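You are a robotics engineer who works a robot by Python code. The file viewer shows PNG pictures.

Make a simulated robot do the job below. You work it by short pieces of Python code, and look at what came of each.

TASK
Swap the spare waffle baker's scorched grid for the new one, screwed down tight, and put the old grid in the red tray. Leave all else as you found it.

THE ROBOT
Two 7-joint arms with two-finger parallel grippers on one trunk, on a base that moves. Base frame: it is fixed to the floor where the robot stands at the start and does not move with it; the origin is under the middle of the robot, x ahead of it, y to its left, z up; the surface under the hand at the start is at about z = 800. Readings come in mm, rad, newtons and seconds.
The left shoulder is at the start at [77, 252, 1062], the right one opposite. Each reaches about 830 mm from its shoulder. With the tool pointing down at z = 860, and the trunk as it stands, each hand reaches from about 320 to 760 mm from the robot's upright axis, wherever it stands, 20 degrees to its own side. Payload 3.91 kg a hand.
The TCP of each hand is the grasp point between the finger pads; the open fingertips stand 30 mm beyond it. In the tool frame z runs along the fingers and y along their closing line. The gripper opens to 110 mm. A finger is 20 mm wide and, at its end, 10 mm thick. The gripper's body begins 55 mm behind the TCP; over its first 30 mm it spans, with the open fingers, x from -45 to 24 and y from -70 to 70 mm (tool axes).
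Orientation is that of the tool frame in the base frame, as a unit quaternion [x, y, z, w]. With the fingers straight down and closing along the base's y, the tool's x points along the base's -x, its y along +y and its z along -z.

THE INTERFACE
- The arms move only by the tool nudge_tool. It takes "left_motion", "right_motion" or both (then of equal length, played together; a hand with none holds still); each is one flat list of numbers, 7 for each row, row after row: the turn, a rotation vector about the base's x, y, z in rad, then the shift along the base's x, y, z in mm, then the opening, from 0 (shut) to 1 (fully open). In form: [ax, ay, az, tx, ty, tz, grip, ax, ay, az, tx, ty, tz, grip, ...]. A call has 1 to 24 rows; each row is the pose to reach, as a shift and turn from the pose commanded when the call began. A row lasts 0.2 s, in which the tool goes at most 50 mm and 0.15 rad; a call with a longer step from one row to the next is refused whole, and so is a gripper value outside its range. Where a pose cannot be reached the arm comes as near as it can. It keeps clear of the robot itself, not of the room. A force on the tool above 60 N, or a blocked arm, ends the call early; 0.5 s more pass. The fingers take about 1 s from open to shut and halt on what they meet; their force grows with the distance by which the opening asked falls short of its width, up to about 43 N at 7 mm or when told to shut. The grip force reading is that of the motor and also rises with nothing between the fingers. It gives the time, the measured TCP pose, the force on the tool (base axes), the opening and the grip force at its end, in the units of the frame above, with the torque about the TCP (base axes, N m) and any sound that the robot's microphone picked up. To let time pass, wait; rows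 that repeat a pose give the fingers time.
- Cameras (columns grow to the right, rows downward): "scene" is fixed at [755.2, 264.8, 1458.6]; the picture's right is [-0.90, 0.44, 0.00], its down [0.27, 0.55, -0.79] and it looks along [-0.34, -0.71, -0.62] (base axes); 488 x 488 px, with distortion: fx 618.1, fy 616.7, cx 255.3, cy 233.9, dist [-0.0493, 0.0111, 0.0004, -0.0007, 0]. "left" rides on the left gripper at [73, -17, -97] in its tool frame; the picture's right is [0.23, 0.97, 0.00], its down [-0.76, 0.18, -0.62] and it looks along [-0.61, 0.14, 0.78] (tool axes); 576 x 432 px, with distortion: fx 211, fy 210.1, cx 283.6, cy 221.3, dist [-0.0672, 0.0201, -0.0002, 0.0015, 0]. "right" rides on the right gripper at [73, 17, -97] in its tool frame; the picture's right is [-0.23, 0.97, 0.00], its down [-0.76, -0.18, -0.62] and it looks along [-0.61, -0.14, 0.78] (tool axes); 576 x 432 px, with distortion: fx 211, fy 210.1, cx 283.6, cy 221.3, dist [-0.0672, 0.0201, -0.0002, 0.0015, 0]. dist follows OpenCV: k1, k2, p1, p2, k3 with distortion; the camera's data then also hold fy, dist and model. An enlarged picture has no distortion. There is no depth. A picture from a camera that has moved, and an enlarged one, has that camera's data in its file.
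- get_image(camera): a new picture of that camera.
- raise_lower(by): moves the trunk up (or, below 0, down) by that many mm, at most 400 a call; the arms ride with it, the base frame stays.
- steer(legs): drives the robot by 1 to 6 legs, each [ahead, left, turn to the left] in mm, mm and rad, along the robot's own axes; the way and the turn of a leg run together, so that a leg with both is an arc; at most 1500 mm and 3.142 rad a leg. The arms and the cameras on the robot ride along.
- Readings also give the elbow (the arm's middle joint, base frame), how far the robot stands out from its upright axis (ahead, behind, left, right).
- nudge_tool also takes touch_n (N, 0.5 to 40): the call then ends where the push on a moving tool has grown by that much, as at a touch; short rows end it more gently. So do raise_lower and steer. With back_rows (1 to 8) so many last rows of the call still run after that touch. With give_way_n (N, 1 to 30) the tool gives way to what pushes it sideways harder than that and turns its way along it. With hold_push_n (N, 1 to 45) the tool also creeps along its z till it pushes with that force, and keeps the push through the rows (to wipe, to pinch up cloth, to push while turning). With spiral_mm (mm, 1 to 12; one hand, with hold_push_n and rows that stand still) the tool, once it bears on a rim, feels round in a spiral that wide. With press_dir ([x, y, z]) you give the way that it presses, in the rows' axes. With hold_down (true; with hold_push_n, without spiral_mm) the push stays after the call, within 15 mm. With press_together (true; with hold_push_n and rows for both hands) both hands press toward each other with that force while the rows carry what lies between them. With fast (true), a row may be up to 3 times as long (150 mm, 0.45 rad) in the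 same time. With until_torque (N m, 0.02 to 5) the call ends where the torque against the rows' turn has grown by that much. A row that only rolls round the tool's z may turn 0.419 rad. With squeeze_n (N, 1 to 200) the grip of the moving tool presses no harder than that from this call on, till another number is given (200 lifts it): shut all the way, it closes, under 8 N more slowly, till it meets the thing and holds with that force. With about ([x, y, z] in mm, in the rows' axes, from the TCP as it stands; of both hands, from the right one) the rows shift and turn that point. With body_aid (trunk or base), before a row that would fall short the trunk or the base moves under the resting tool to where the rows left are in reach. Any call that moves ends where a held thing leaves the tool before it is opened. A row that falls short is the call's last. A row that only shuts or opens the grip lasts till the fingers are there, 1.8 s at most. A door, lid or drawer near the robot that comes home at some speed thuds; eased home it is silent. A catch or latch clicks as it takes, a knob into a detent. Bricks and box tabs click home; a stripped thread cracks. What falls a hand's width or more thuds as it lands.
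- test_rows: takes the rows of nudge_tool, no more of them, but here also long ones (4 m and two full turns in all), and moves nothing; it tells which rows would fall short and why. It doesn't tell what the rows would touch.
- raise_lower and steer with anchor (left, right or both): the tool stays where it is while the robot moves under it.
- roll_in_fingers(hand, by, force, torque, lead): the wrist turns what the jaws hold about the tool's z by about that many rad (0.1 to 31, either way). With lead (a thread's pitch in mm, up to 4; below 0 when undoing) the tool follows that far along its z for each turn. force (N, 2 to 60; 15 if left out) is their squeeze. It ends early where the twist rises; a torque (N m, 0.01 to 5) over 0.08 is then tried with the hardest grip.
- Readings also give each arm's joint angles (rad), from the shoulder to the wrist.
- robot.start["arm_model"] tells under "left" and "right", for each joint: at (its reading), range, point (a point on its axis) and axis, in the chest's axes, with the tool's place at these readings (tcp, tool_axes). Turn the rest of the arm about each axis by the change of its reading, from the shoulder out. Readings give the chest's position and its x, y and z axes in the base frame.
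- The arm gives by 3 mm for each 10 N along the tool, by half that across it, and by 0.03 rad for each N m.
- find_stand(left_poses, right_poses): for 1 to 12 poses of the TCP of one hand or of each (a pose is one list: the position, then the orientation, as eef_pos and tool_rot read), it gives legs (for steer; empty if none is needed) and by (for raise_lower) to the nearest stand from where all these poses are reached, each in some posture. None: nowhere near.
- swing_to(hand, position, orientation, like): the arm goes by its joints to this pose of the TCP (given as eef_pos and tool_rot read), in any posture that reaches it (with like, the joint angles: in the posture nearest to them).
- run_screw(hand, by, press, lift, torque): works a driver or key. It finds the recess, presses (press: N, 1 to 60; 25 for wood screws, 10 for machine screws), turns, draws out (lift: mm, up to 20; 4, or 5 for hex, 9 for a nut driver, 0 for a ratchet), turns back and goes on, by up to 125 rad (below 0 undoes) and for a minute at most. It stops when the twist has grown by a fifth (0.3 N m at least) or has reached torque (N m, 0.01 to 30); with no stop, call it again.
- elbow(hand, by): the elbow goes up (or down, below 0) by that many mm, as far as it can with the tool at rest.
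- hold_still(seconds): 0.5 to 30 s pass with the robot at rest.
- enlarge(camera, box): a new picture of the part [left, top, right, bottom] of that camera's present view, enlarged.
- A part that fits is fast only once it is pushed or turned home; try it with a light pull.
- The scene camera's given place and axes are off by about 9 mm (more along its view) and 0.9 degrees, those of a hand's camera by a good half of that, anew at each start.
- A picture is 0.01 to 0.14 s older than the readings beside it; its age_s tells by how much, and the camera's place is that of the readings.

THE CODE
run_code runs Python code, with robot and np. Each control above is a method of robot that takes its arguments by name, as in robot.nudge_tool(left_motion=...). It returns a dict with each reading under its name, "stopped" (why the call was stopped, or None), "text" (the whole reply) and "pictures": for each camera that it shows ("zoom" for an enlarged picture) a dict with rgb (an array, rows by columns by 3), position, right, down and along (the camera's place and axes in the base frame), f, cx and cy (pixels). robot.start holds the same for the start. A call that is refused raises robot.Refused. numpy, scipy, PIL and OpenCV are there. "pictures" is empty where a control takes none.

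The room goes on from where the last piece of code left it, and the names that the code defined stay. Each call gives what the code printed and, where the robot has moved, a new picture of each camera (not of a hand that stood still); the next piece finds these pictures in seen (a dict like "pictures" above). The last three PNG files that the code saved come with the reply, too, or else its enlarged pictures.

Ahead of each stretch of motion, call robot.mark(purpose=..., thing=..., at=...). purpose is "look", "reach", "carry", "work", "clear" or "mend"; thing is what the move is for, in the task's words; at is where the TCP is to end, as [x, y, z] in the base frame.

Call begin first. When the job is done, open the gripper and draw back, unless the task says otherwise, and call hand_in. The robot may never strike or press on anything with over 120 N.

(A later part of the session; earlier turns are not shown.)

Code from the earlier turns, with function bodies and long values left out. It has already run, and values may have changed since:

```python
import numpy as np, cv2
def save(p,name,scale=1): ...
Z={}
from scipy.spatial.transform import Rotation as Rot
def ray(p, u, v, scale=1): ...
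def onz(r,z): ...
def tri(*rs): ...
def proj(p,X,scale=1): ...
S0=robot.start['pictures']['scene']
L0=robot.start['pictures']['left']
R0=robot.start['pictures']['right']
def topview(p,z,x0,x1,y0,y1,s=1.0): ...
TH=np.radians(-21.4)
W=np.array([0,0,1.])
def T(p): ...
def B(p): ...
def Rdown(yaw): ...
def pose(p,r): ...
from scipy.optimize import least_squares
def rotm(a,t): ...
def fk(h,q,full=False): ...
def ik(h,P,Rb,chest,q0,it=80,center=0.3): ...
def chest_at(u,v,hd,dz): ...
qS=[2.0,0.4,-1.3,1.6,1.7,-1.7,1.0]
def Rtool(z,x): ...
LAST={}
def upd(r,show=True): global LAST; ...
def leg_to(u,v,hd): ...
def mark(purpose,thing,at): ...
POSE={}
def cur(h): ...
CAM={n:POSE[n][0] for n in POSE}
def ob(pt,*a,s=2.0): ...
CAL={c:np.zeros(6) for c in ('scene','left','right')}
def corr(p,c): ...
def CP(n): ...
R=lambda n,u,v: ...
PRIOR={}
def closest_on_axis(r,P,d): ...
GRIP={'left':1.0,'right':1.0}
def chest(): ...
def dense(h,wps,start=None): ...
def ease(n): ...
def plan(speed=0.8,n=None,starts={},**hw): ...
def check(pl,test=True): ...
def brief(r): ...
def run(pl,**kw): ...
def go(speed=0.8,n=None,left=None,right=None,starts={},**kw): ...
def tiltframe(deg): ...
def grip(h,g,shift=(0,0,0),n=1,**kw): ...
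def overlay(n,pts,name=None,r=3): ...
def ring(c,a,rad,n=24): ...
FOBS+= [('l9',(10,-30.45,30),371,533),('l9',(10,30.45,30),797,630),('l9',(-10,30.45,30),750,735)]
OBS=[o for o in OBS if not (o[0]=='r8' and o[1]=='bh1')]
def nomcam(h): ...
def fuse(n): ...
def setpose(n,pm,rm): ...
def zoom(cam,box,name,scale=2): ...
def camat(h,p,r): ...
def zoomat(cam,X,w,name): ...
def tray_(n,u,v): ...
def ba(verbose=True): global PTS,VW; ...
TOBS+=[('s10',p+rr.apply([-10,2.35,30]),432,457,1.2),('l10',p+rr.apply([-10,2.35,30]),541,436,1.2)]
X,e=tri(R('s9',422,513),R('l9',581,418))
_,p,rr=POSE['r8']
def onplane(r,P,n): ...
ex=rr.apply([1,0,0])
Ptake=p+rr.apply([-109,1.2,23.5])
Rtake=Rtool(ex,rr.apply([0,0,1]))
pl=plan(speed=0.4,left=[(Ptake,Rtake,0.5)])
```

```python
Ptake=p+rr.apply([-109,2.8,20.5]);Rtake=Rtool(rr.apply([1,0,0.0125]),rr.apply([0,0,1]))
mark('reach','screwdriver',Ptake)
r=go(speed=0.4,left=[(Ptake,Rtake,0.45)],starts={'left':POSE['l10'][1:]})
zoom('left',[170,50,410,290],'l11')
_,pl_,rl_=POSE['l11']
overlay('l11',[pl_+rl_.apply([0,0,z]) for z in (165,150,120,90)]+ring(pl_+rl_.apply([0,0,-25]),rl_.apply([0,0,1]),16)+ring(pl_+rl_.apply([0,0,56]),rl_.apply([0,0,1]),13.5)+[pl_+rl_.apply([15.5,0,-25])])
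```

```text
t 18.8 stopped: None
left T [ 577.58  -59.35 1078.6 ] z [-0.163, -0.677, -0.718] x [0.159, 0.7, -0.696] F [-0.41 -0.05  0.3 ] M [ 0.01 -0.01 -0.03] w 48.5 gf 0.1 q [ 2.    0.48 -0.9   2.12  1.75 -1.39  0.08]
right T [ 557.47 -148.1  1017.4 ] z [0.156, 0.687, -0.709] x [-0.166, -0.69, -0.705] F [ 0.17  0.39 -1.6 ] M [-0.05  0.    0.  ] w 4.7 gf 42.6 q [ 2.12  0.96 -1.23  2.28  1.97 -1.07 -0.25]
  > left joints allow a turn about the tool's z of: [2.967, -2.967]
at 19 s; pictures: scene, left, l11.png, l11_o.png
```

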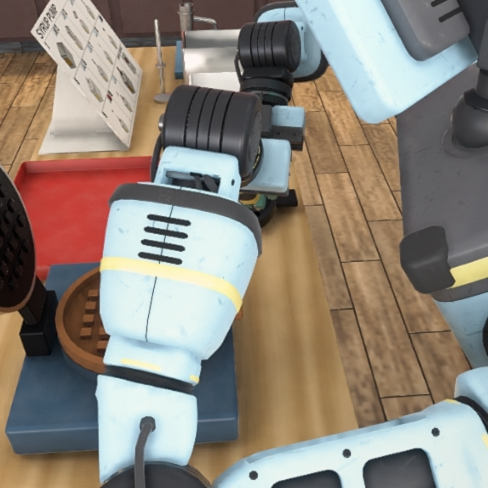

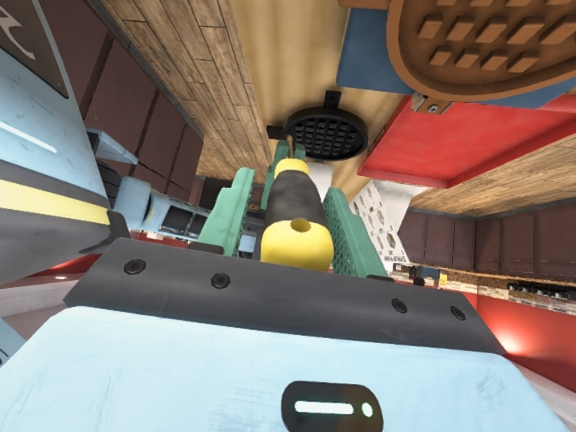

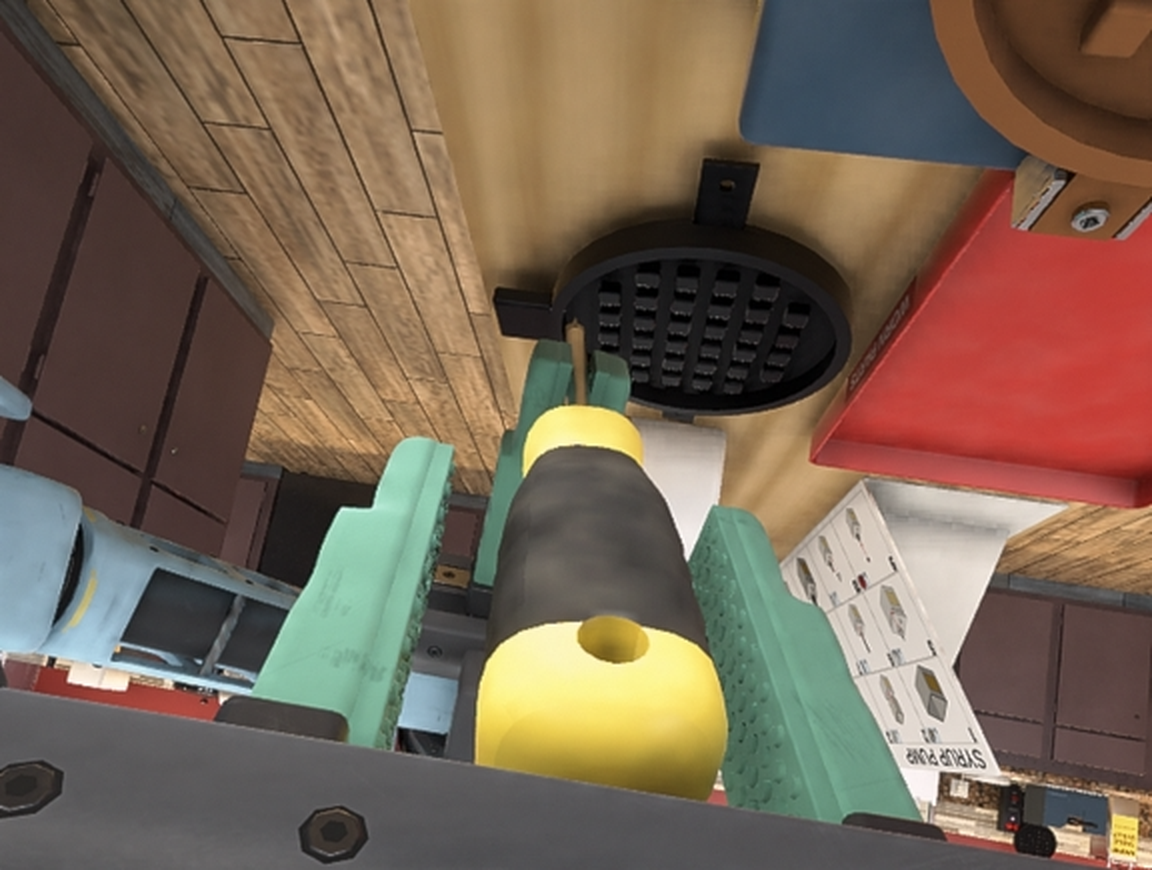

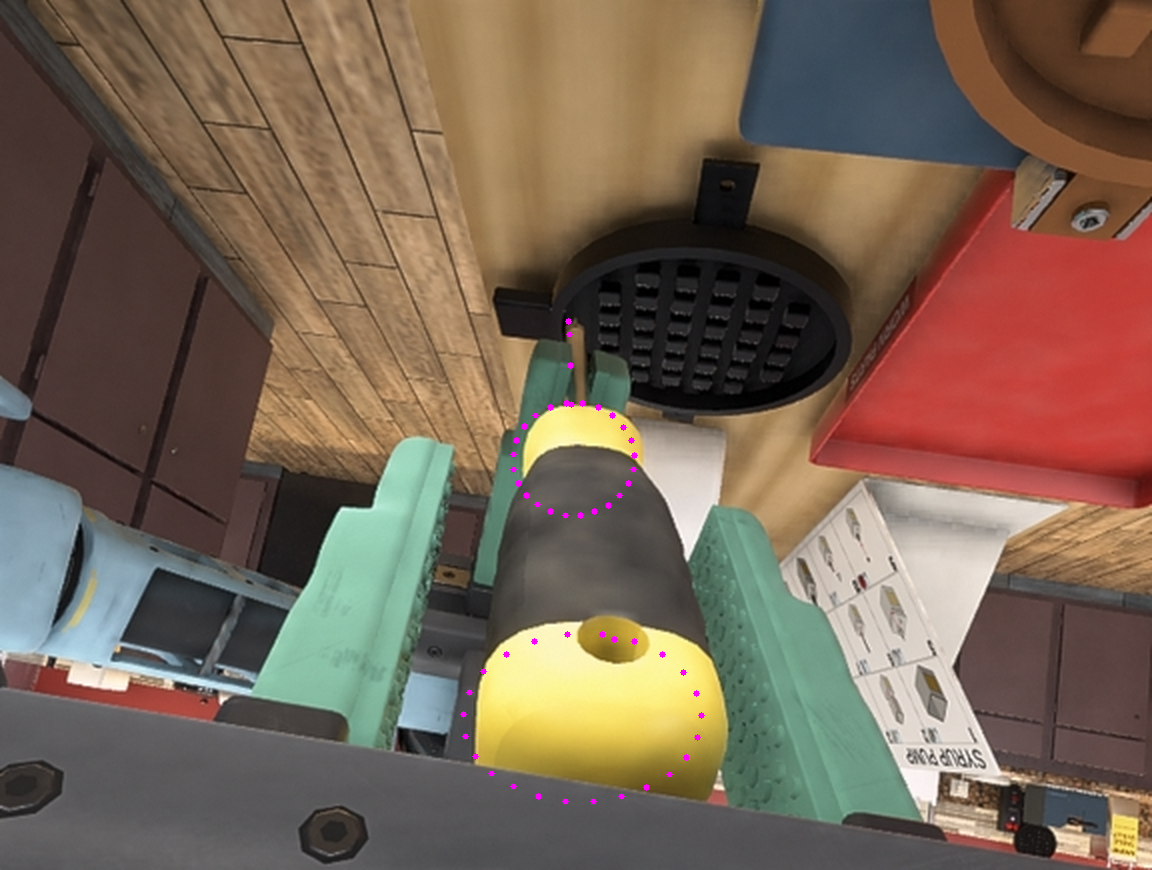

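```python
r=grip('left',0.0,shift=rl_.apply([0,1.8,0]))
if 25<LAST['left_grip_width']<36:
    HAND_L=cur('left');HAND_R=cur('right')
    mark('clear','screwdriver',B([540,-330,1030]))
    r=grip('right',0.3)
    zoom('left',[170,50,410,290],'l12')
    _,pl_,rl_=POSE['l12']
    overlay('l12',[pl_+rl_.apply([0,0,z]) for z in (165,150,120,90)]+ring(pl_+rl_.apply([0,0,-25]),rl_.apply([0,0,1]),16)+ring(pl_+rl_.apply([0,0,56]),rl_.apply([0,0,1]),13.5)+[pl_+rl_.apply([15.5,0,-25])])
    zoom('right',[190,80,410,245],'r9')
    zoom('left',[268,120,316,156],'l13')
```

```text
t 19.6 stopped: None
left T [ 578.78  -59.95 1080.1 ] z [-0.163, -0.677, -0.718] x [0.159, 0.7, -0.696] F [-0.43  0.26 -0.6 ] M [-0.01 -0.03 -0.04] w 32.4 gf 42.8 q [ 2.    0.48 -0.9   2.11  1.75 -1.39  0.08]
right T [ 557.42 -148.23 1017.4 ] z [0.156, 0.687, -0.709] x [-0.166, -0.69, -0.705] F [-0.07  0.19 -0.4 ] M [-0.04 -0.01  0.02] w 4.7 gf 43.1 q [ 2.12  0.96 -1.23  2.28  1.97 -1.07 -0.25]
  > left joints allow a turn about the tool's z of: [2.967, -2.967]
t 20.4 stopped: None
left T [ 578.78  -59.95 1079.8 ] z [-0.166, -0.675, -0.719] x [0.158, 0.701, -0.695] F [ 0.17 -0.15  0.6 ] M [-0.    0.01 -0.01] w 32.4 gf 43.0 q [ 2.    0.48 -0.9   2.11  1.75 -1.39  0.08]
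right T [ 557.51 -148.19 1017.4 ] z [0.156, 0.687, -0.709] x [-0.166, -0.69, -0.705] F [ 0.39  0.37 -0.4 ] M [-0.01 -0.03 -0.02] w 33.2 gf 0.1 q [ 2.12  0.96 -1.23  2.28  1.97 -1.07 -0.25]
  > right joints allow a turn about the tool's z of: [3.665, -2.793]
at 20 s; pictures: scene, right, left, l12_o.png, r9.png, l13.png
```

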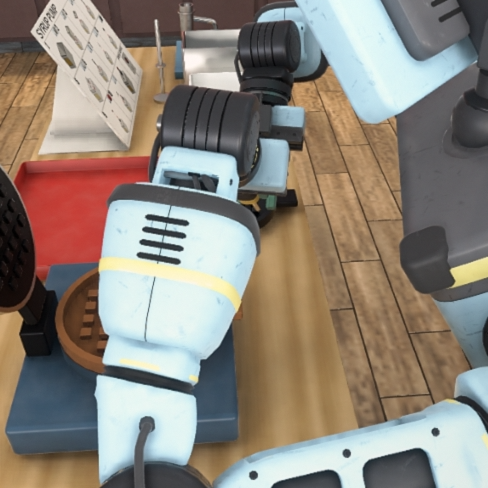

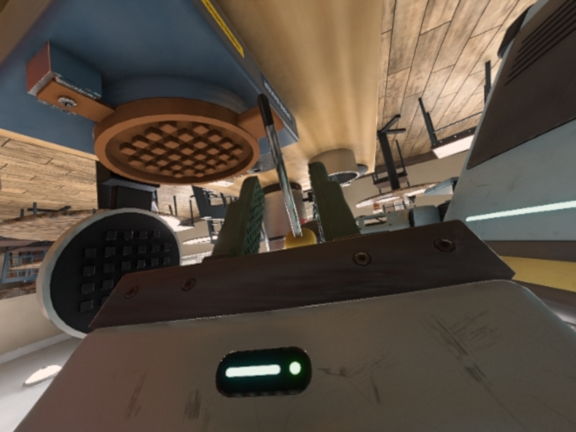

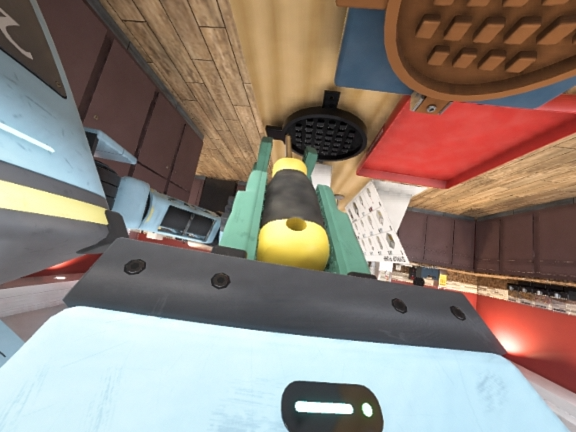

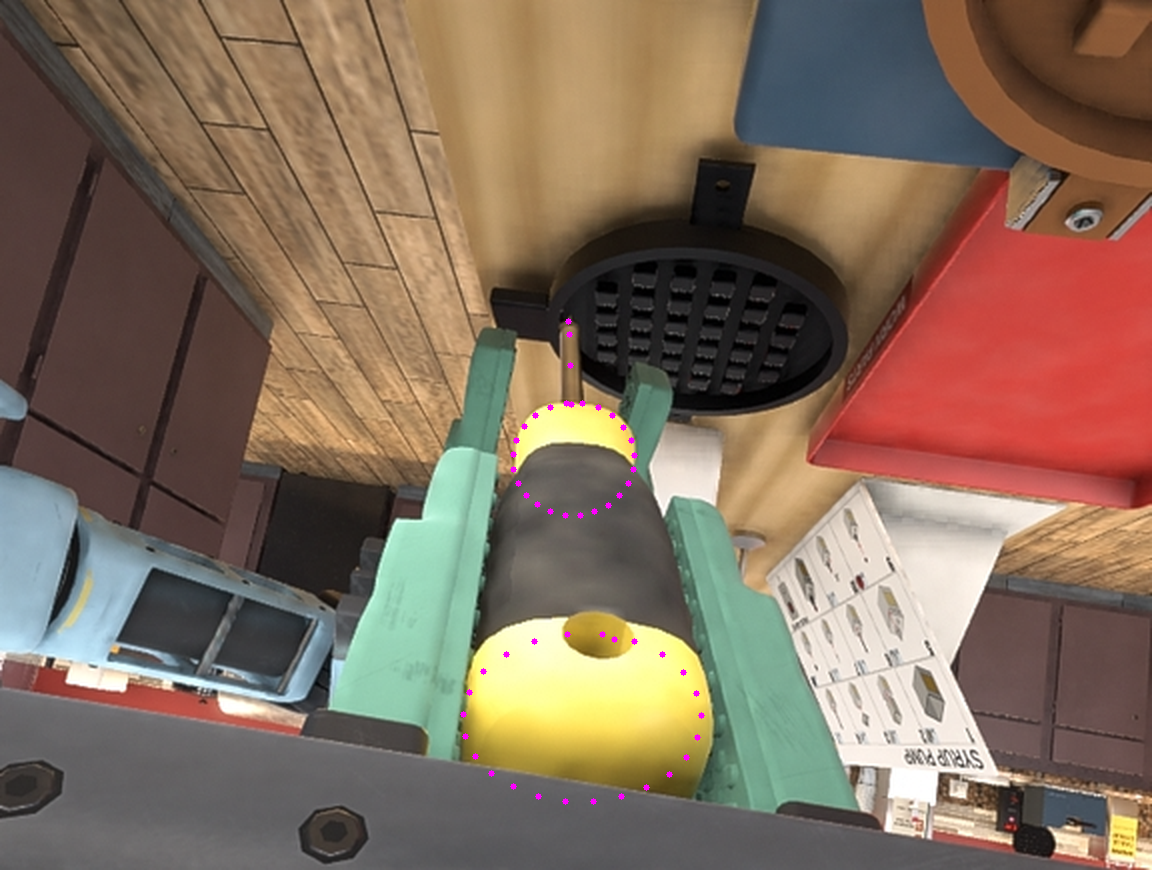

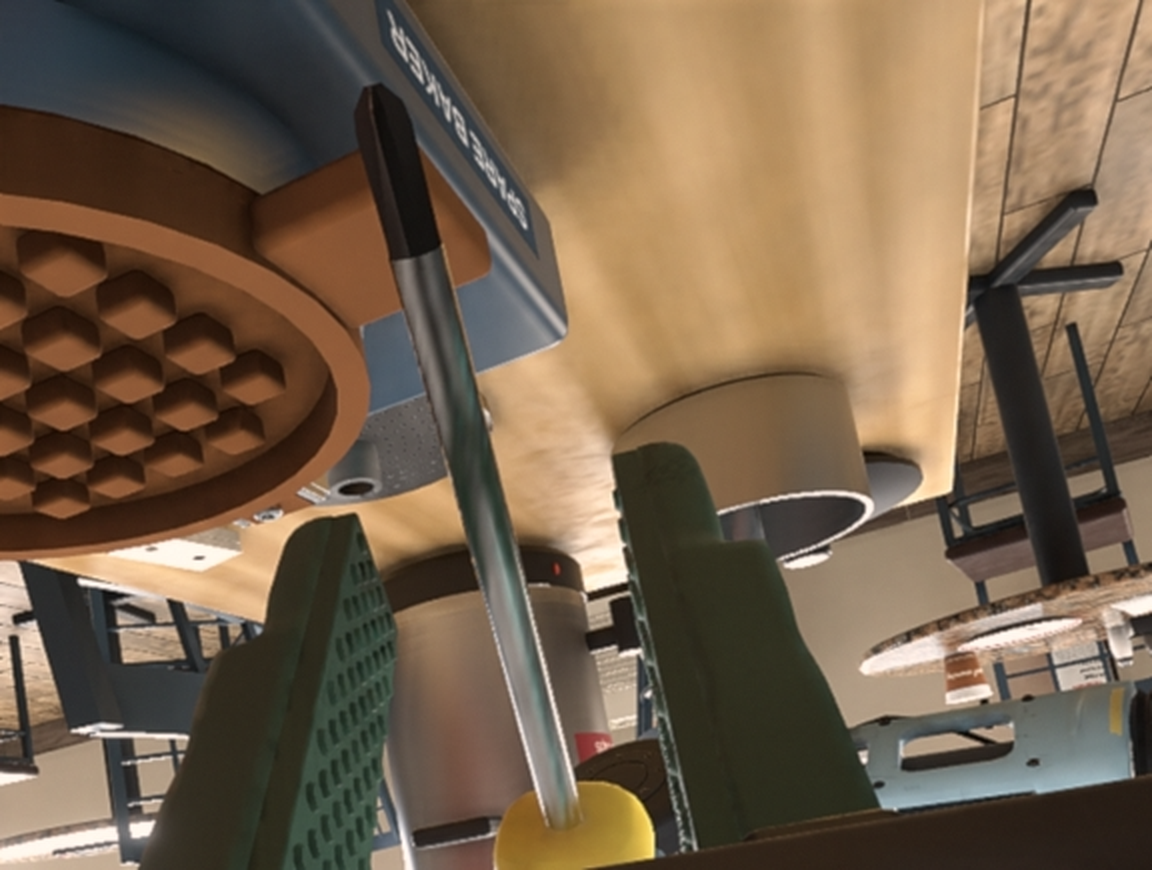

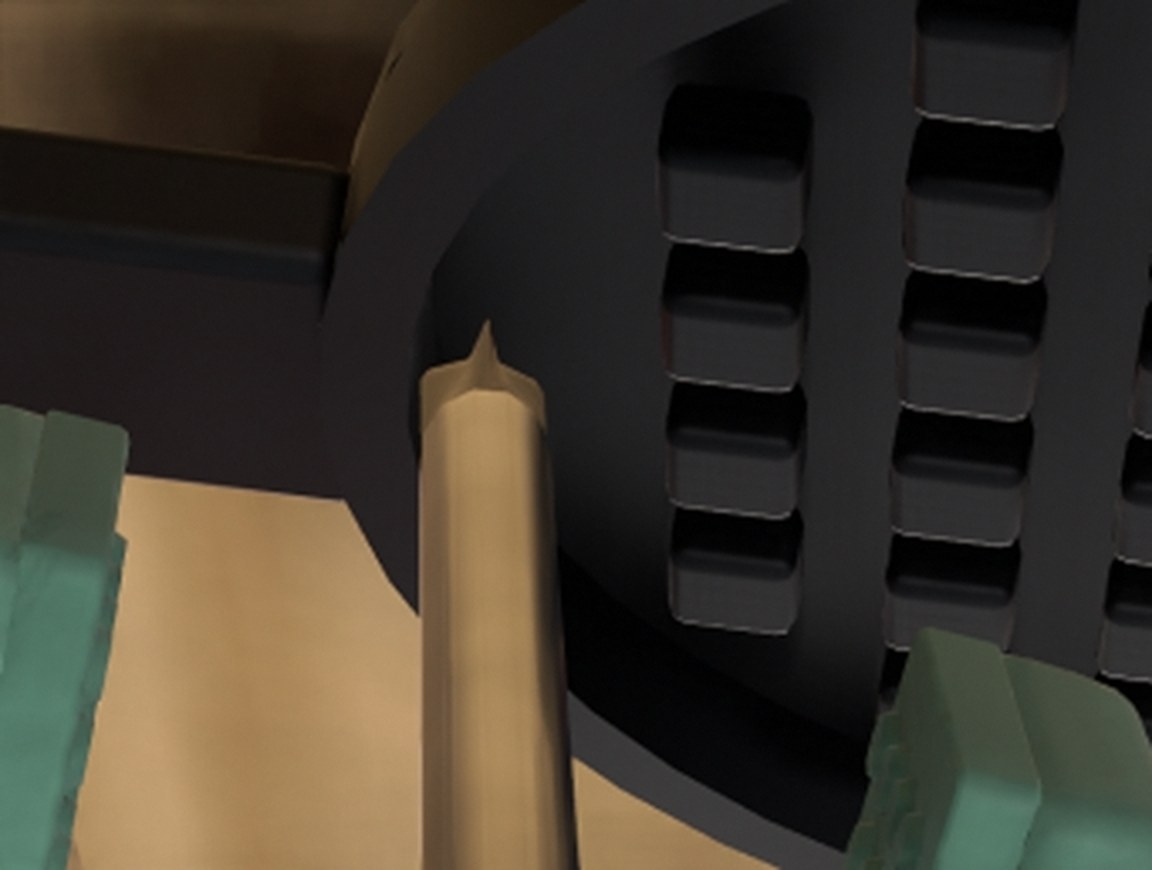

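```python
TIP=np.array([0,0,165.])
ob('scrB',('l12',1084,219),s=2);ob('nh1',('l12',723,185),s=2);ob('bh1',('r9',151,548),s=2);ob('bh2',('r9',198,558),s=2)
ba(False);print({k:T(PTS[k]) for k in ('scrA','scrB','bh1','bh2')})
Rdrv=Rdown(TH-1.57)
PB=PTS['scrB']+W*(165+25)
a=np.radians(35);dw=B([-0.5,-0.866,0]);Rwait=Rtool(-dw*np.sin(a)-W*np.cos(a),dw)
Pwait=B([520,-270,1030])
c=camat('right',Pwait,Rwait);print([proj(c,PTS[k]) for k in ('scrA','scrB')])
pr,rr=cur('right');pl0,rl0=cur('left')
p1=plan(speed=0.6,right=[(pr-35*rr.apply([0,0,1]),rr,0.3),(Pwait,Rwait,0.25)]);check(p1)
p2=plan(speed=0.6,left=[(PB,Rdrv)]);check(p2,False)
print([T(p+r.apply(TIP)).round() for p,r,g in p2[1]['left']])
```

```text
{'scrA': array([719.11,  75.99, 892.36]), 'scrB': array([ 721.52, -179.64,  891.22]), 'bh1': array([907.3 , 248.29, 810.9 ]), 'bh2': array([898.57, 283.17, 811.24])}
[array([305.91, 207.46]), array([217.51, 179.58])]
right 7 rows; margin 0.17 err 0.0 [ 1.97  1.29 -0.91  2.35  2.   -1.35 -0.15] [ 265.79 -564.13 1061.49]
every row is in reach
left 11 rows; margin 0.16 err 0.0 [ 2.55 -0.24 -1.58  0.7   1.92 -1.8  -0.36] [ 589.54   87.34 1190.18]
[array([ 557., -172.,  959.]), array([ 568., -174.,  953.]), array([ 585., -177.,  946.]), array([ 607., -179.,  938.]), array([ 628., -180.,  931.]), array([ 650., -181.,  925.]), array([ 671., -181.,  921.]), array([ 691., -181.,  918.]), array([ 707., -180.,  917.]), array([ 717., -180.,  916.]), array([ 722., -180.,  916.])]
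at 20 s; pictures: scene
```

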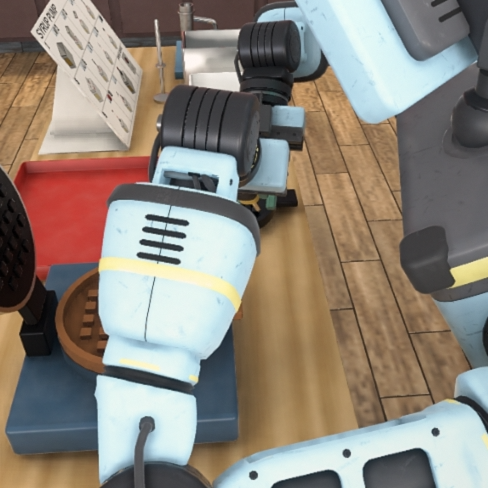

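```python
def merge(*items):
    # items: (plan, delay rows)
    out={};poses={};N=max(d+len(list(p[1].values())[0]) for p,d in items)
    for (o,ps),d in items:
        for h in ps:
            rows=[0,0,0,0,0,0,GRIP[h]]*d+o[h+'_motion'];rows+=rows[-7:]*(N-len(rows)//7)
            out[h+'_motion']=[float(x) for x in rows];poses[h]=ps[h]
    return out,poses
PB=PTS['scrB']+W*(165+16)
p2=plan(speed=0.6,left=[(PB,Rdrv)],starts={'left':POSE['l12'][1:]})
mark('carry','screwdriver to the right-hand screw',PB)
r=run(merge((p1,0),(p2,3)))
def look3(X,tag,w=(36,50,50)):
    zoomat('scene',X,w[0],'s'+tag);zoomat('left',X,w[1],'l'+tag);zoomat('right',X,w[2],'r'+tag)
look3(PTS['scrB']+W*8,'20',(48,56,48))
```

```text
t 23.5 stopped: None
left T [ 716.4  -173.24 1073.5 ] z [-0.003, -0.044, -0.999] x [0.011, 0.999, -0.044] F [-0.64 -0.57 -0.3 ] M [ 0.02 -0.    0.  ] w 32.4 gf 42.9 q [ 2.41 -0.17 -1.29  0.87  1.66 -1.88 -0.26]
right T [ 520.32 -269.53 1029.9 ] z [0.287, 0.497, -0.819] x [-0.408, -0.71, -0.574] F [ 0.44 -1.12 -0.1 ] M [-0.04 -0.01 -0.02] w 26.9 gf 0.1 q [ 2.23  1.32 -1.18  2.35  2.04 -1.28 -0.18]
  > left hand out of reach, approached as far as the arm can: row 13 (row 13: the arm would meet the robot's body; short by 3.0 mm and 0.017 rad)
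  > left joints allow a turn about the tool's z of: [2.618, -3.316]
  > right joints allow a turn about the tool's z of: [3.142, -2.793]
at 23 s; pictures: scene, right, left, s20.png, l20.png, r20.png
```

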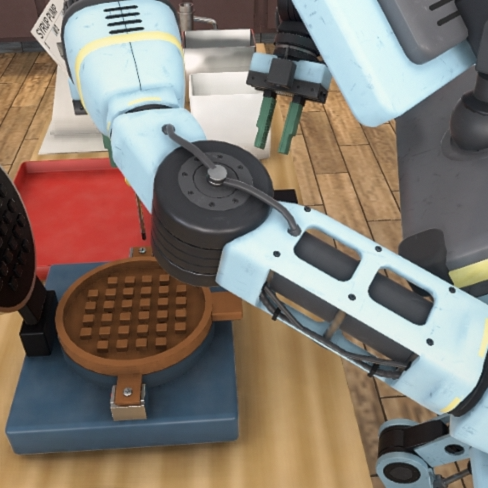

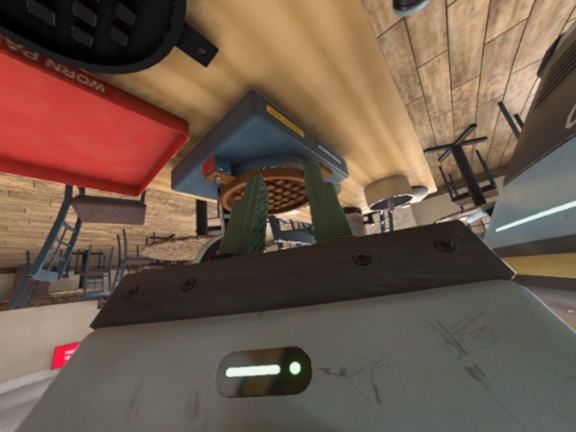

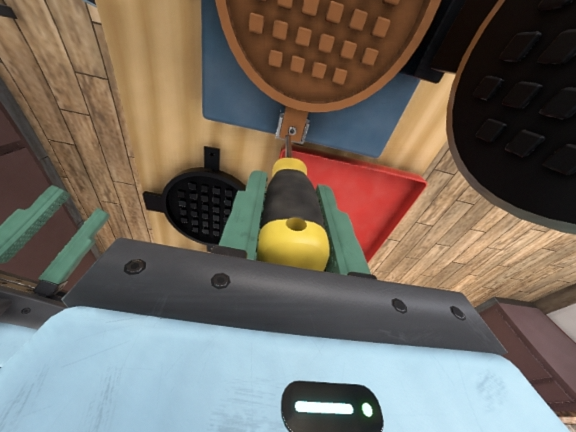

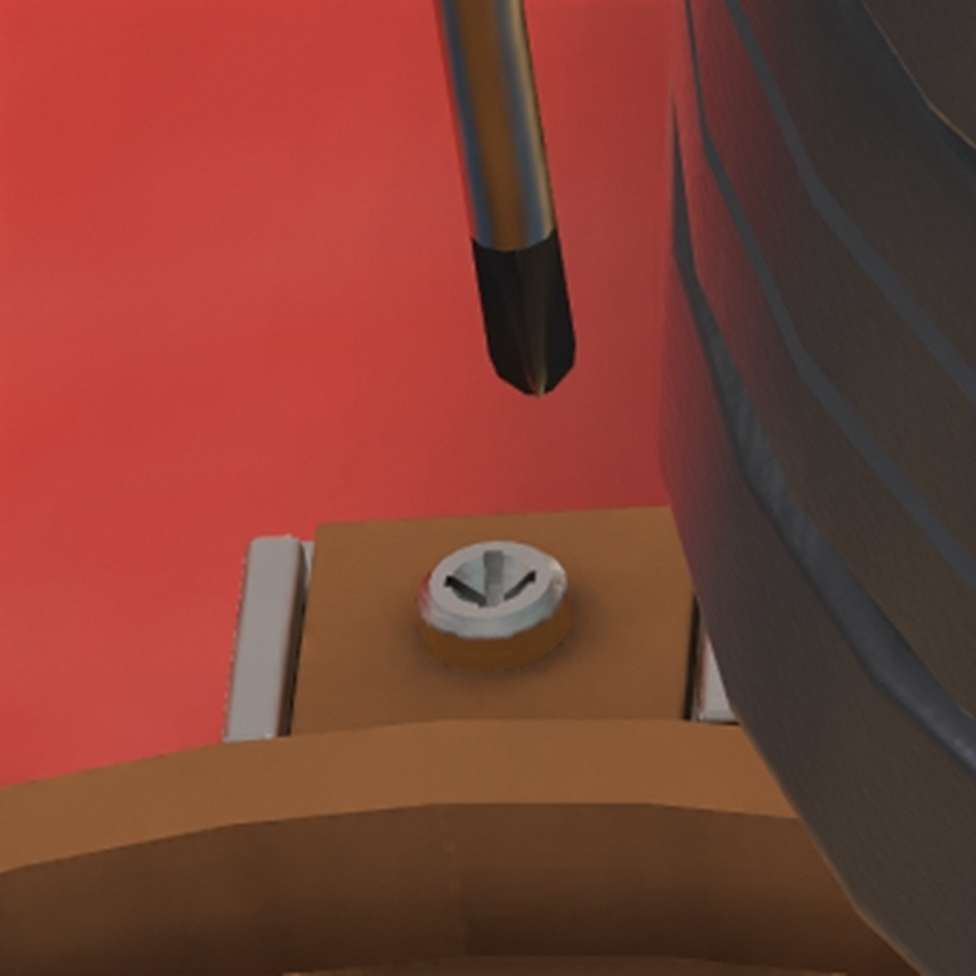

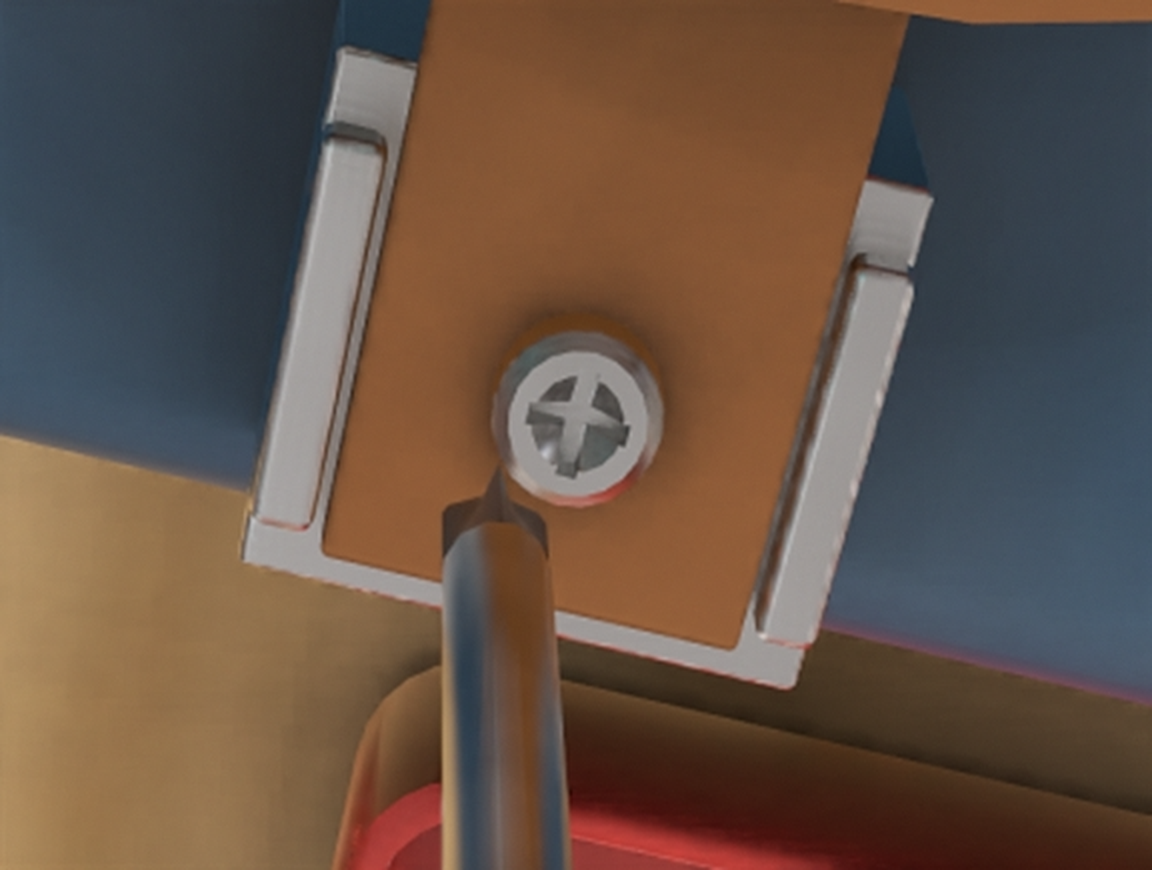

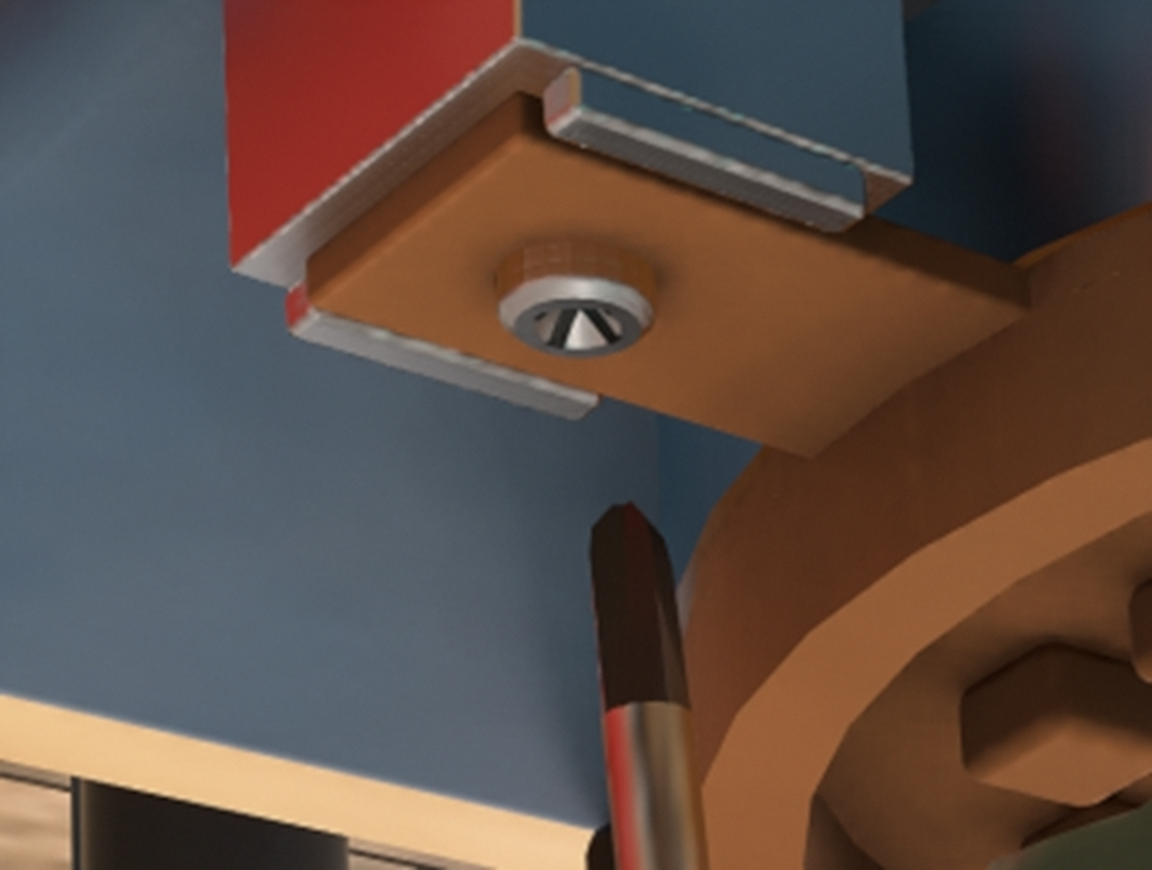

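```python
ob('scrB',('s20',490,582),('l20',576,422),('r20',578,326),s=2)
ob('postB',('l20',242,561),('r20',517,38),s=3)
ob('postB2',('l20',796,688),('r20',232,268),('r6',97,446),s=3)
ob('postB3',('l20',338,47),('r20',911,180),('r6',767,546),s=3)
ba()
def reltri(obs):
    # obs: (image, (u,v) of thing, (u,v) of reference with known place X)
    pass
def rel(X,*items):
    rs=[]
    for n,uv,ref in items:
        e=proj(CP(n),X,2)-np.array(ref);rs.append(R(n,*(np.array(uv)+e)))
    P,e=tri(*rs);return P,e
P,e=rel(PTS['scrB'],('s20',(538,388),(490,582)),('r20',(622,507),(578,326)))
_,pl_,rl_=POSE['l20'];print('tip-screw',T(P-PTS['scrB']),e,'tip in tool',rl_.inv().apply(P-pl_))
print('tip px in l20',proj(CP('l20'),P,2)-proj(CP('l20'),PTS['scrB'],2)+[576,422])
for stand in [(200,-45,TH-0.22,0),(210,-10,TH-0.32,0),(215,-25,TH-0.3,0)]:
    ch=chest_at(*stand);print(stand)
    for k in ('scrB','scrA'): 
        q,e,m,el=ik('left',PTS[k]+W*172,Rdrv,ch,qS);print(k,q,round(e,1),round(m,2),T(el))
    for p in ([490,-403,835],[490,-403,960],[605,-52,910],[605,-52,960],[750,-392,840]):
        q,e,m,el=ik('right',B(p),Rdown(TH),ch,qS);print(p,q,round(e,1),round(m,2),T(el))
```

```text
scene [ 0.47  1.41 -3.23] [ 0.18 -0.35 -0.37]
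left [-4.22  1.25  4.29] [ 0.52  0.18 -0.6 ]
right [-1.82  5.24  1.5 ] [-0.4   0.16  0.33]
bc1 [874.05 295.11 813.01] [5.59 2.89 4.45]
bc1low [874.31 295.32 799.59] [2.47 1.81 1.47]
bc2 [912.25 303.57 813.53] [6.35 2.94 4.64]
bh1 [907.96 248.95 810.34] [3.89 1.9  2.79]
bh2 [899.4  284.04 810.54] [3.78 2.15 2.61]
blk [ 507.2  -147.89  807.77] [0.55 0.58 1.13]
fin [ 555.23 -138.73  980.45] [4.15 7.92 6.35]
hang [548.67  20.72 831.32] [0.56 0.62 0.91]
lab1 [ 596.51 -177.52  838.66] [0.6  0.63 1.09]
lab2 [595.45 -87.44 827.12] [0.67 0.61 1.22]
ne1 [ 586.76 -261.38  812.15] [0.54 0.58 0.78]
ne2 [ 614.26 -260.85  812.15] [0.55 0.6  0.8 ]
ne3 [ 590.57 -542.2   810.9 ] [0.95 1.37 1.72]
ne4 [ 618.38 -542.5   810.62] [0.98 1.38 1.7 ]
nh1 [ 600.61 -274.04  811.88] [0.55 0.57 0.79]
nh2 [ 604.45 -530.16  810.52] [0.91 1.22 1.57]
postA [700.01  91.51 884.77] [0.75 0.77 0.84]
postB [ 703.03 -195.37  883.03] [0.58 0.6  0.69]
postB2 [ 740.76 -195.06  882.79] [0.65 0.67 0.74]
postB3 [ 702.6  -163.93  882.99] [0.57 0.59 0.71]
scrA [719.06  75.85 892.6 ] [0.72 0.71 0.73]
scrB [ 721.48 -179.54  891.16] [0.56 0.61 0.67]
tray [ 723.17 -551.19  830.36] [2.22 4.21 4.03]
[('l7', 'scrB', [1.5, -1.1]), ('l7', 'ne1', [-1.4, 0.1]), ('r2', 'ne1', [0.4, 1.4]), ('r1', (-10, 55, 30), [-0.3, 1.7]), ('r7', (10, 13.85, 30), [-1.6, -0.3]), ('r7', (10, -13.85, 30), [1.0, -1.5]), ('l10', array([ 479.59, -316.58, 1003.17]), [2.5, 0.2])]
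tip-screw [-5.23 -0.8  16.75] [0.09, 0.09] tip in tool [ -0.23   0.87 166.42]
tip px in l20 [491.42 503.58]
(200, -45, np.float64(-0.5935004599267865), 0)
scrB [ 2.54  0.06 -1.59  1.17  1.95 -1.73 -0.21] 0.0 0.28 [ 629.74  108.94 1193.05]
scrA [ 2.59  0.8  -1.58  1.8   1.96 -1.8  -0.31] 0.0 0.21 [ 602.04  349.59 1173.24]
[490, -403, 835] [ 1.99  1.25 -1.56  2.41  1.45 -1.52  0.94] 0.0 0.11 [ 285.01 -632.99 1042.88]
[490, -403, 960] [ 2.37  1.23 -1.49  2.37  1.84 -1.72  0.94] 0.0 0.15 [ 289.07 -630.89 1095.86]
[605, -52, 910] [ 2.31  0.02 -1.62  1.73  1.74 -1.5   1.48] 0.0 0.42 [ 548.22 -354.85 1118.05]
[605, -52, 960] [ 2.4   0.02 -1.56  1.7   1.83 -1.55  1.46] 0.0 0.43 [ 541.55 -354.05 1148.48]
[750, -392, 840] [ 2.12  0.59 -1.64  1.36  1.57 -1.49  0.55] 0.0 0.51 [ 473.2  -526.23 1053.97]
(210, -10, np.float64(-0.6935004599267864), 0)
scrB [ 2.54  0.11 -1.59  1.22  1.95 -1.73 -0.12] 0.0 0.28 [ 658.28  116.62 1193.58]
scrA [ 2.6   0.86 -1.56  1.89  1.98 -1.82 -0.17] 0.0 0.19 [ 641.34  361.8  1168.35]
[490, -403, 835] [ 2.02  1.19 -1.58  2.31  1.47 -1.52  0.8 ] 0.0 0.2 [ 254.49 -601.46 1044.42]
[490, -403, 960] [ 2.38  1.18 -1.53  2.27  1.81 -1.71  0.8 ] 0.0 0.24 [ 257.13 -599.22 1100.03]
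[605, -52, 910] [ 2.31  0.01 -1.62  1.75  1.74 -1.49  1.41] 0.0 0.41 [ 526.26 -349.86 1118.55]
[605, -52, 960] [ 2.4   0.02 -1.56  1.72  1.84 -1.55  1.38] 0.0 0.42 [ 519.61 -348.59 1148.98]
[750, -392, 840] [ 2.11  0.49 -1.63  1.23  1.58 -1.5   0.42] 0.0 0.51 [ 458.5  -490.56 1052.86]
(215, -25, np.float64(-0.6735004599267864), 0)
scrB [ 2.55  0.13 -1.59  1.27  1.95 -1.73 -0.1 ] 0.0 0.28 [ 662.17  117.61 1194.54]
scrA [ 2.6   0.88 -1.55  1.91  1.98 -1.82 -0.19] 0.0 0.19 [ 636.56  360.04 1166.97]
[490, -403, 835] [ 2.02  1.21 -1.58  2.36  1.46 -1.52  0.86] 0.0 0.15 [ 267.53 -616.03 1043.92]
[490, -403, 960] [ 2.38  1.19 -1.51  2.33  1.83 -1.71  0.86] 0.0 0.19 [ 270.38 -613.82 1099.48]
[605, -52, 910] [ 2.31 -0.   -1.62  1.76  1.74 -1.49  1.45] 0.0 0.4 [ 539.12 -352.94 1118.96]
[605, -52, 960] [ 2.4  -0.   -1.55  1.73  1.84 -1.55  1.43] 0.0 0.4 [ 532.34 -351.97 1149.49]
[750, -392, 840] [ 2.12  0.52 -1.64  1.31  1.58 -1.49  0.49] 0.0 0.51 [ 465.56 -509.19 1053.95]
at 23 s; pictures: none, as the robot has not moved
```

```python
TIP=np.array([0,0,166.3])
mark('reach','right-hand screw',PTS['scrB']+W*172)
r=upd(robot.steer(legs=[leg_to(205,-10,TH-0.31)],anchor='left'),False);brief(r)
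print(T(LAST['robot x, y, heading'][:2]+[0]),LAST['robot x, y, heading'][2]-TH,LAST['chest position'])
look3(PTS['scrB']+W*8,'21',(48,56,48))
```

```text
t 25.3 stopped: None
left T [ 715.89 -173.02 1072.2 ] z [-0.004, -0.041, -0.999] x [0.011, 0.999, -0.041] F [ 0.41 -0.49 -0.2 ] M [ 0.04 -0.01  0.02] w 32.4 gf 43.0 q [ 2.37  0.11 -1.27  1.24  1.7  -1.91 -0.09]
right T [ 495.05 -334.42 1032.2 ] z [0.328, 0.47, -0.819] x [-0.468, -0.672, -0.574] F [-0.13  0.06 -1.  ] M [-0.03 -0.01  0.  ] w 26.9 gf 0.1 q [ 2.22  1.32 -1.19  2.35  2.04 -1.28 -0.18]
[206.99 -11.57   0.  ] -0.31149954007321357 [233.8, -122.3, 1072.6]
at 25 s; pictures: scene, right, s21.png, l21.png, r21.png
```

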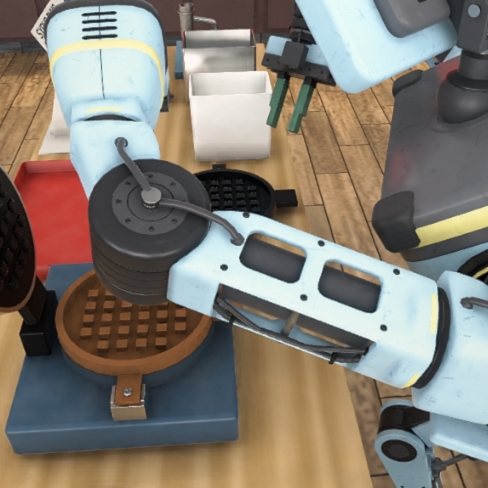

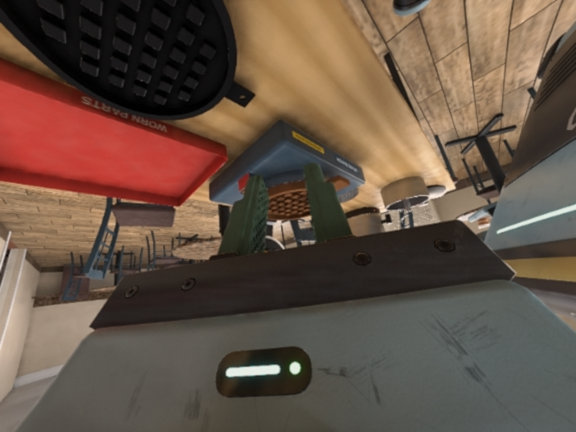

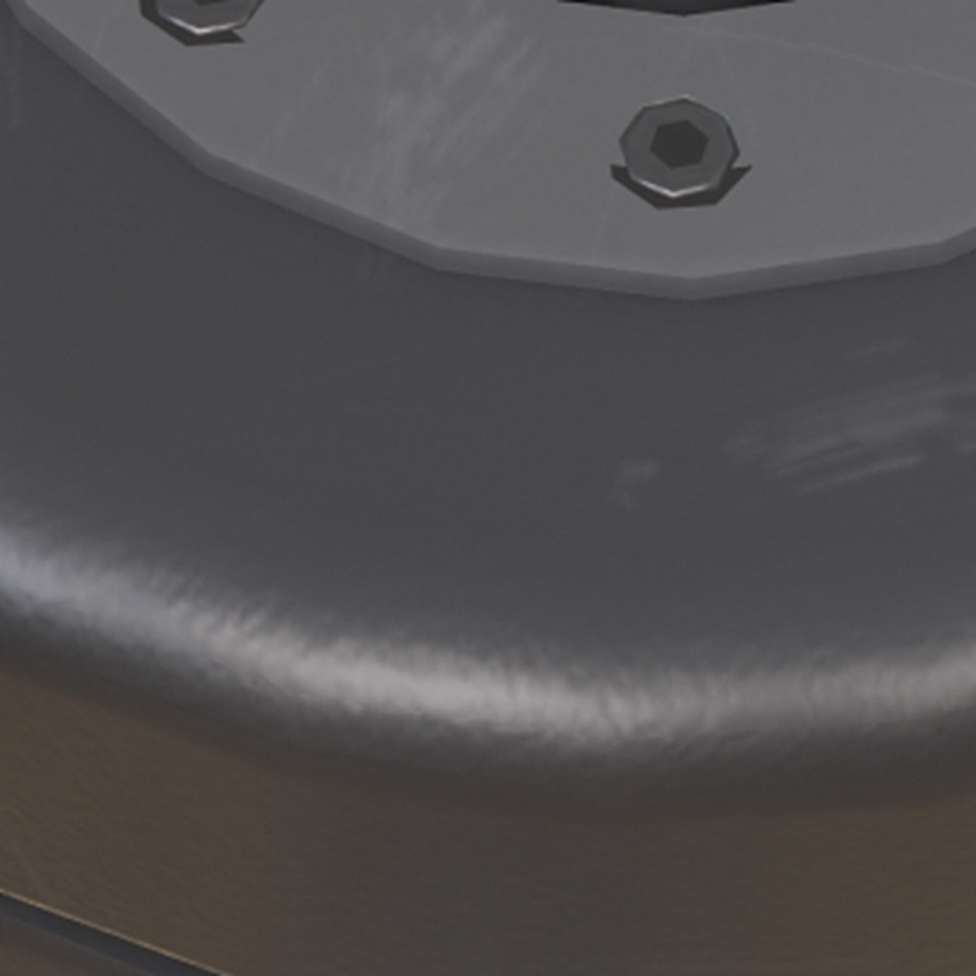

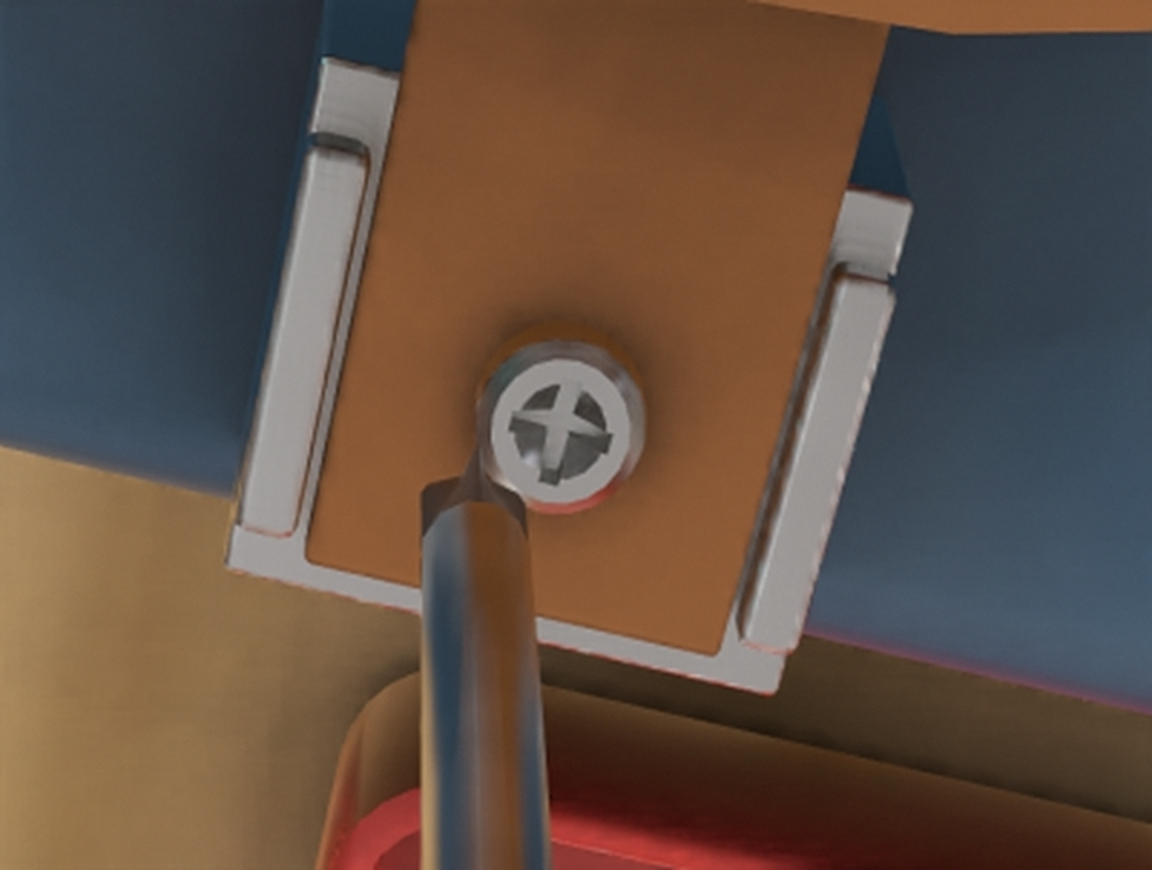

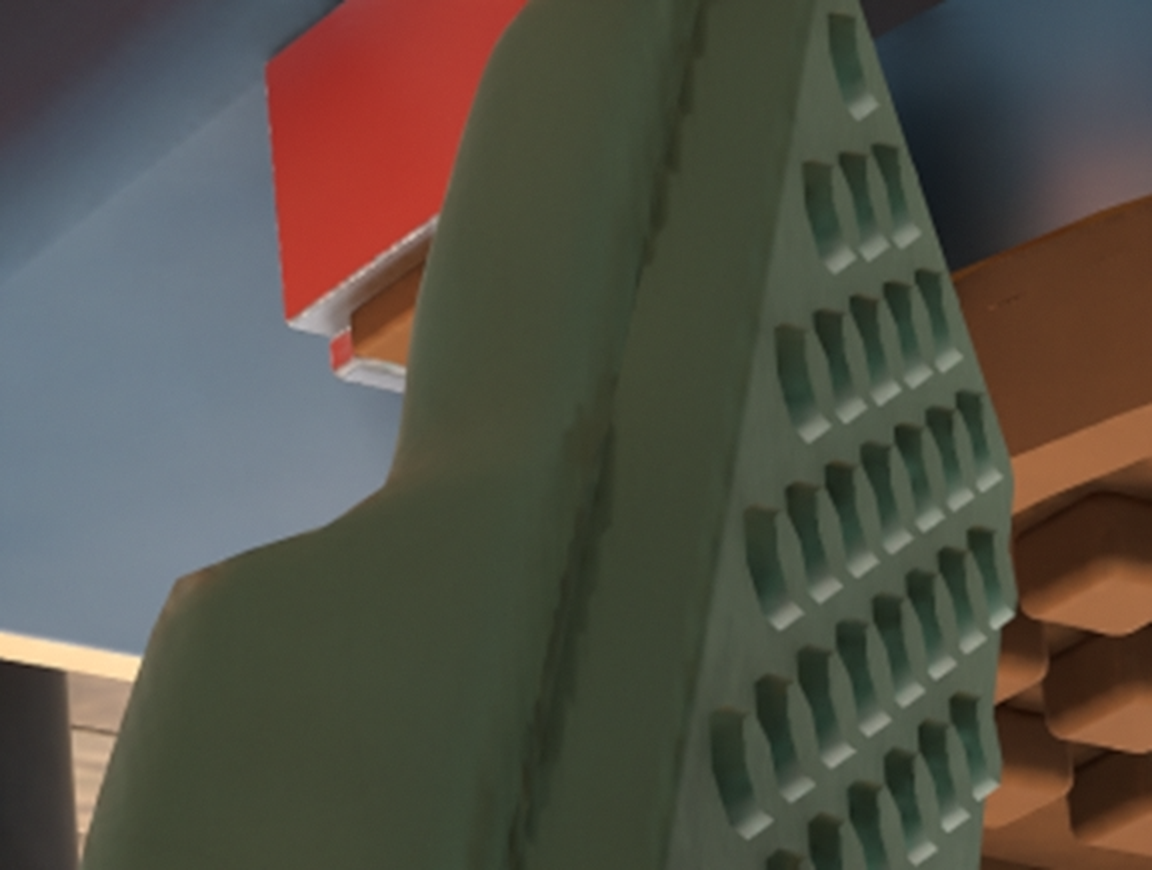

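```python
o,d=tray_('l20',494,503);TIP=o+d*(166.3-o[2])/d[2];print(TIP)
o,d=tray_('l20',499,466);FIN=o+d*(163-o[2])/d[2]
def tip_to(n,uv,z,above,Rg=None):
    _,p,rr=POSE[n];S=onz(R(n,*uv),z);t=p+rr.apply(TIP);print('tip - screw',T(t-S))
    Rg=Rg or Rdrv
    return S+W*above-Rg.apply(TIP),Rg,{'left':(p,rr)}
P,Rg,s0=tip_to('l21',(560,431),891.2,6)
r=go(speed=0.15,left=[(P,Rg)],starts=s0)
def looktip(n,w=48):
    p,rr=cur('left');zoomat('left',p+rr.apply(TIP),w,n);_,p,rr=POSE[n];overlay(n,[p+rr.apply(TIP),p+rr.apply(FIN)],n,2)
looktip('l22')
```

```text
[ -0.81   0.77 166.3 ]
tip - screw [-5.73  0.63 15.81]
t 26.1 stopped: None
left T [ 720.33 -179.98 1061.7 ] z [-0.002, 0.004, -1.0] x [-0.001, 1.0, 0.004] F [ 0.17 -0.15  0.3 ] M [-0.01  0.02 -0.01] w 32.4 gf 43.2 q [ 2.39  0.08 -1.35  1.18  1.73 -1.89 -0.1 ]
right T [ 495.11 -334.29 1032.1 ] z [0.328, 0.47, -0.819] x [-0.468, -0.672, -0.574] F [-0.26  0.11 -0.2 ] M [0.03 0.02 0.02] w 26.9 gf 0.0 q [ 2.22  1.32 -1.19  2.35  2.04 -1.28 -0.19]
  > left joints allow a turn about the tool's z of: [2.793, -3.142]
at 26 s; pictures: scene, left, l22.png
```

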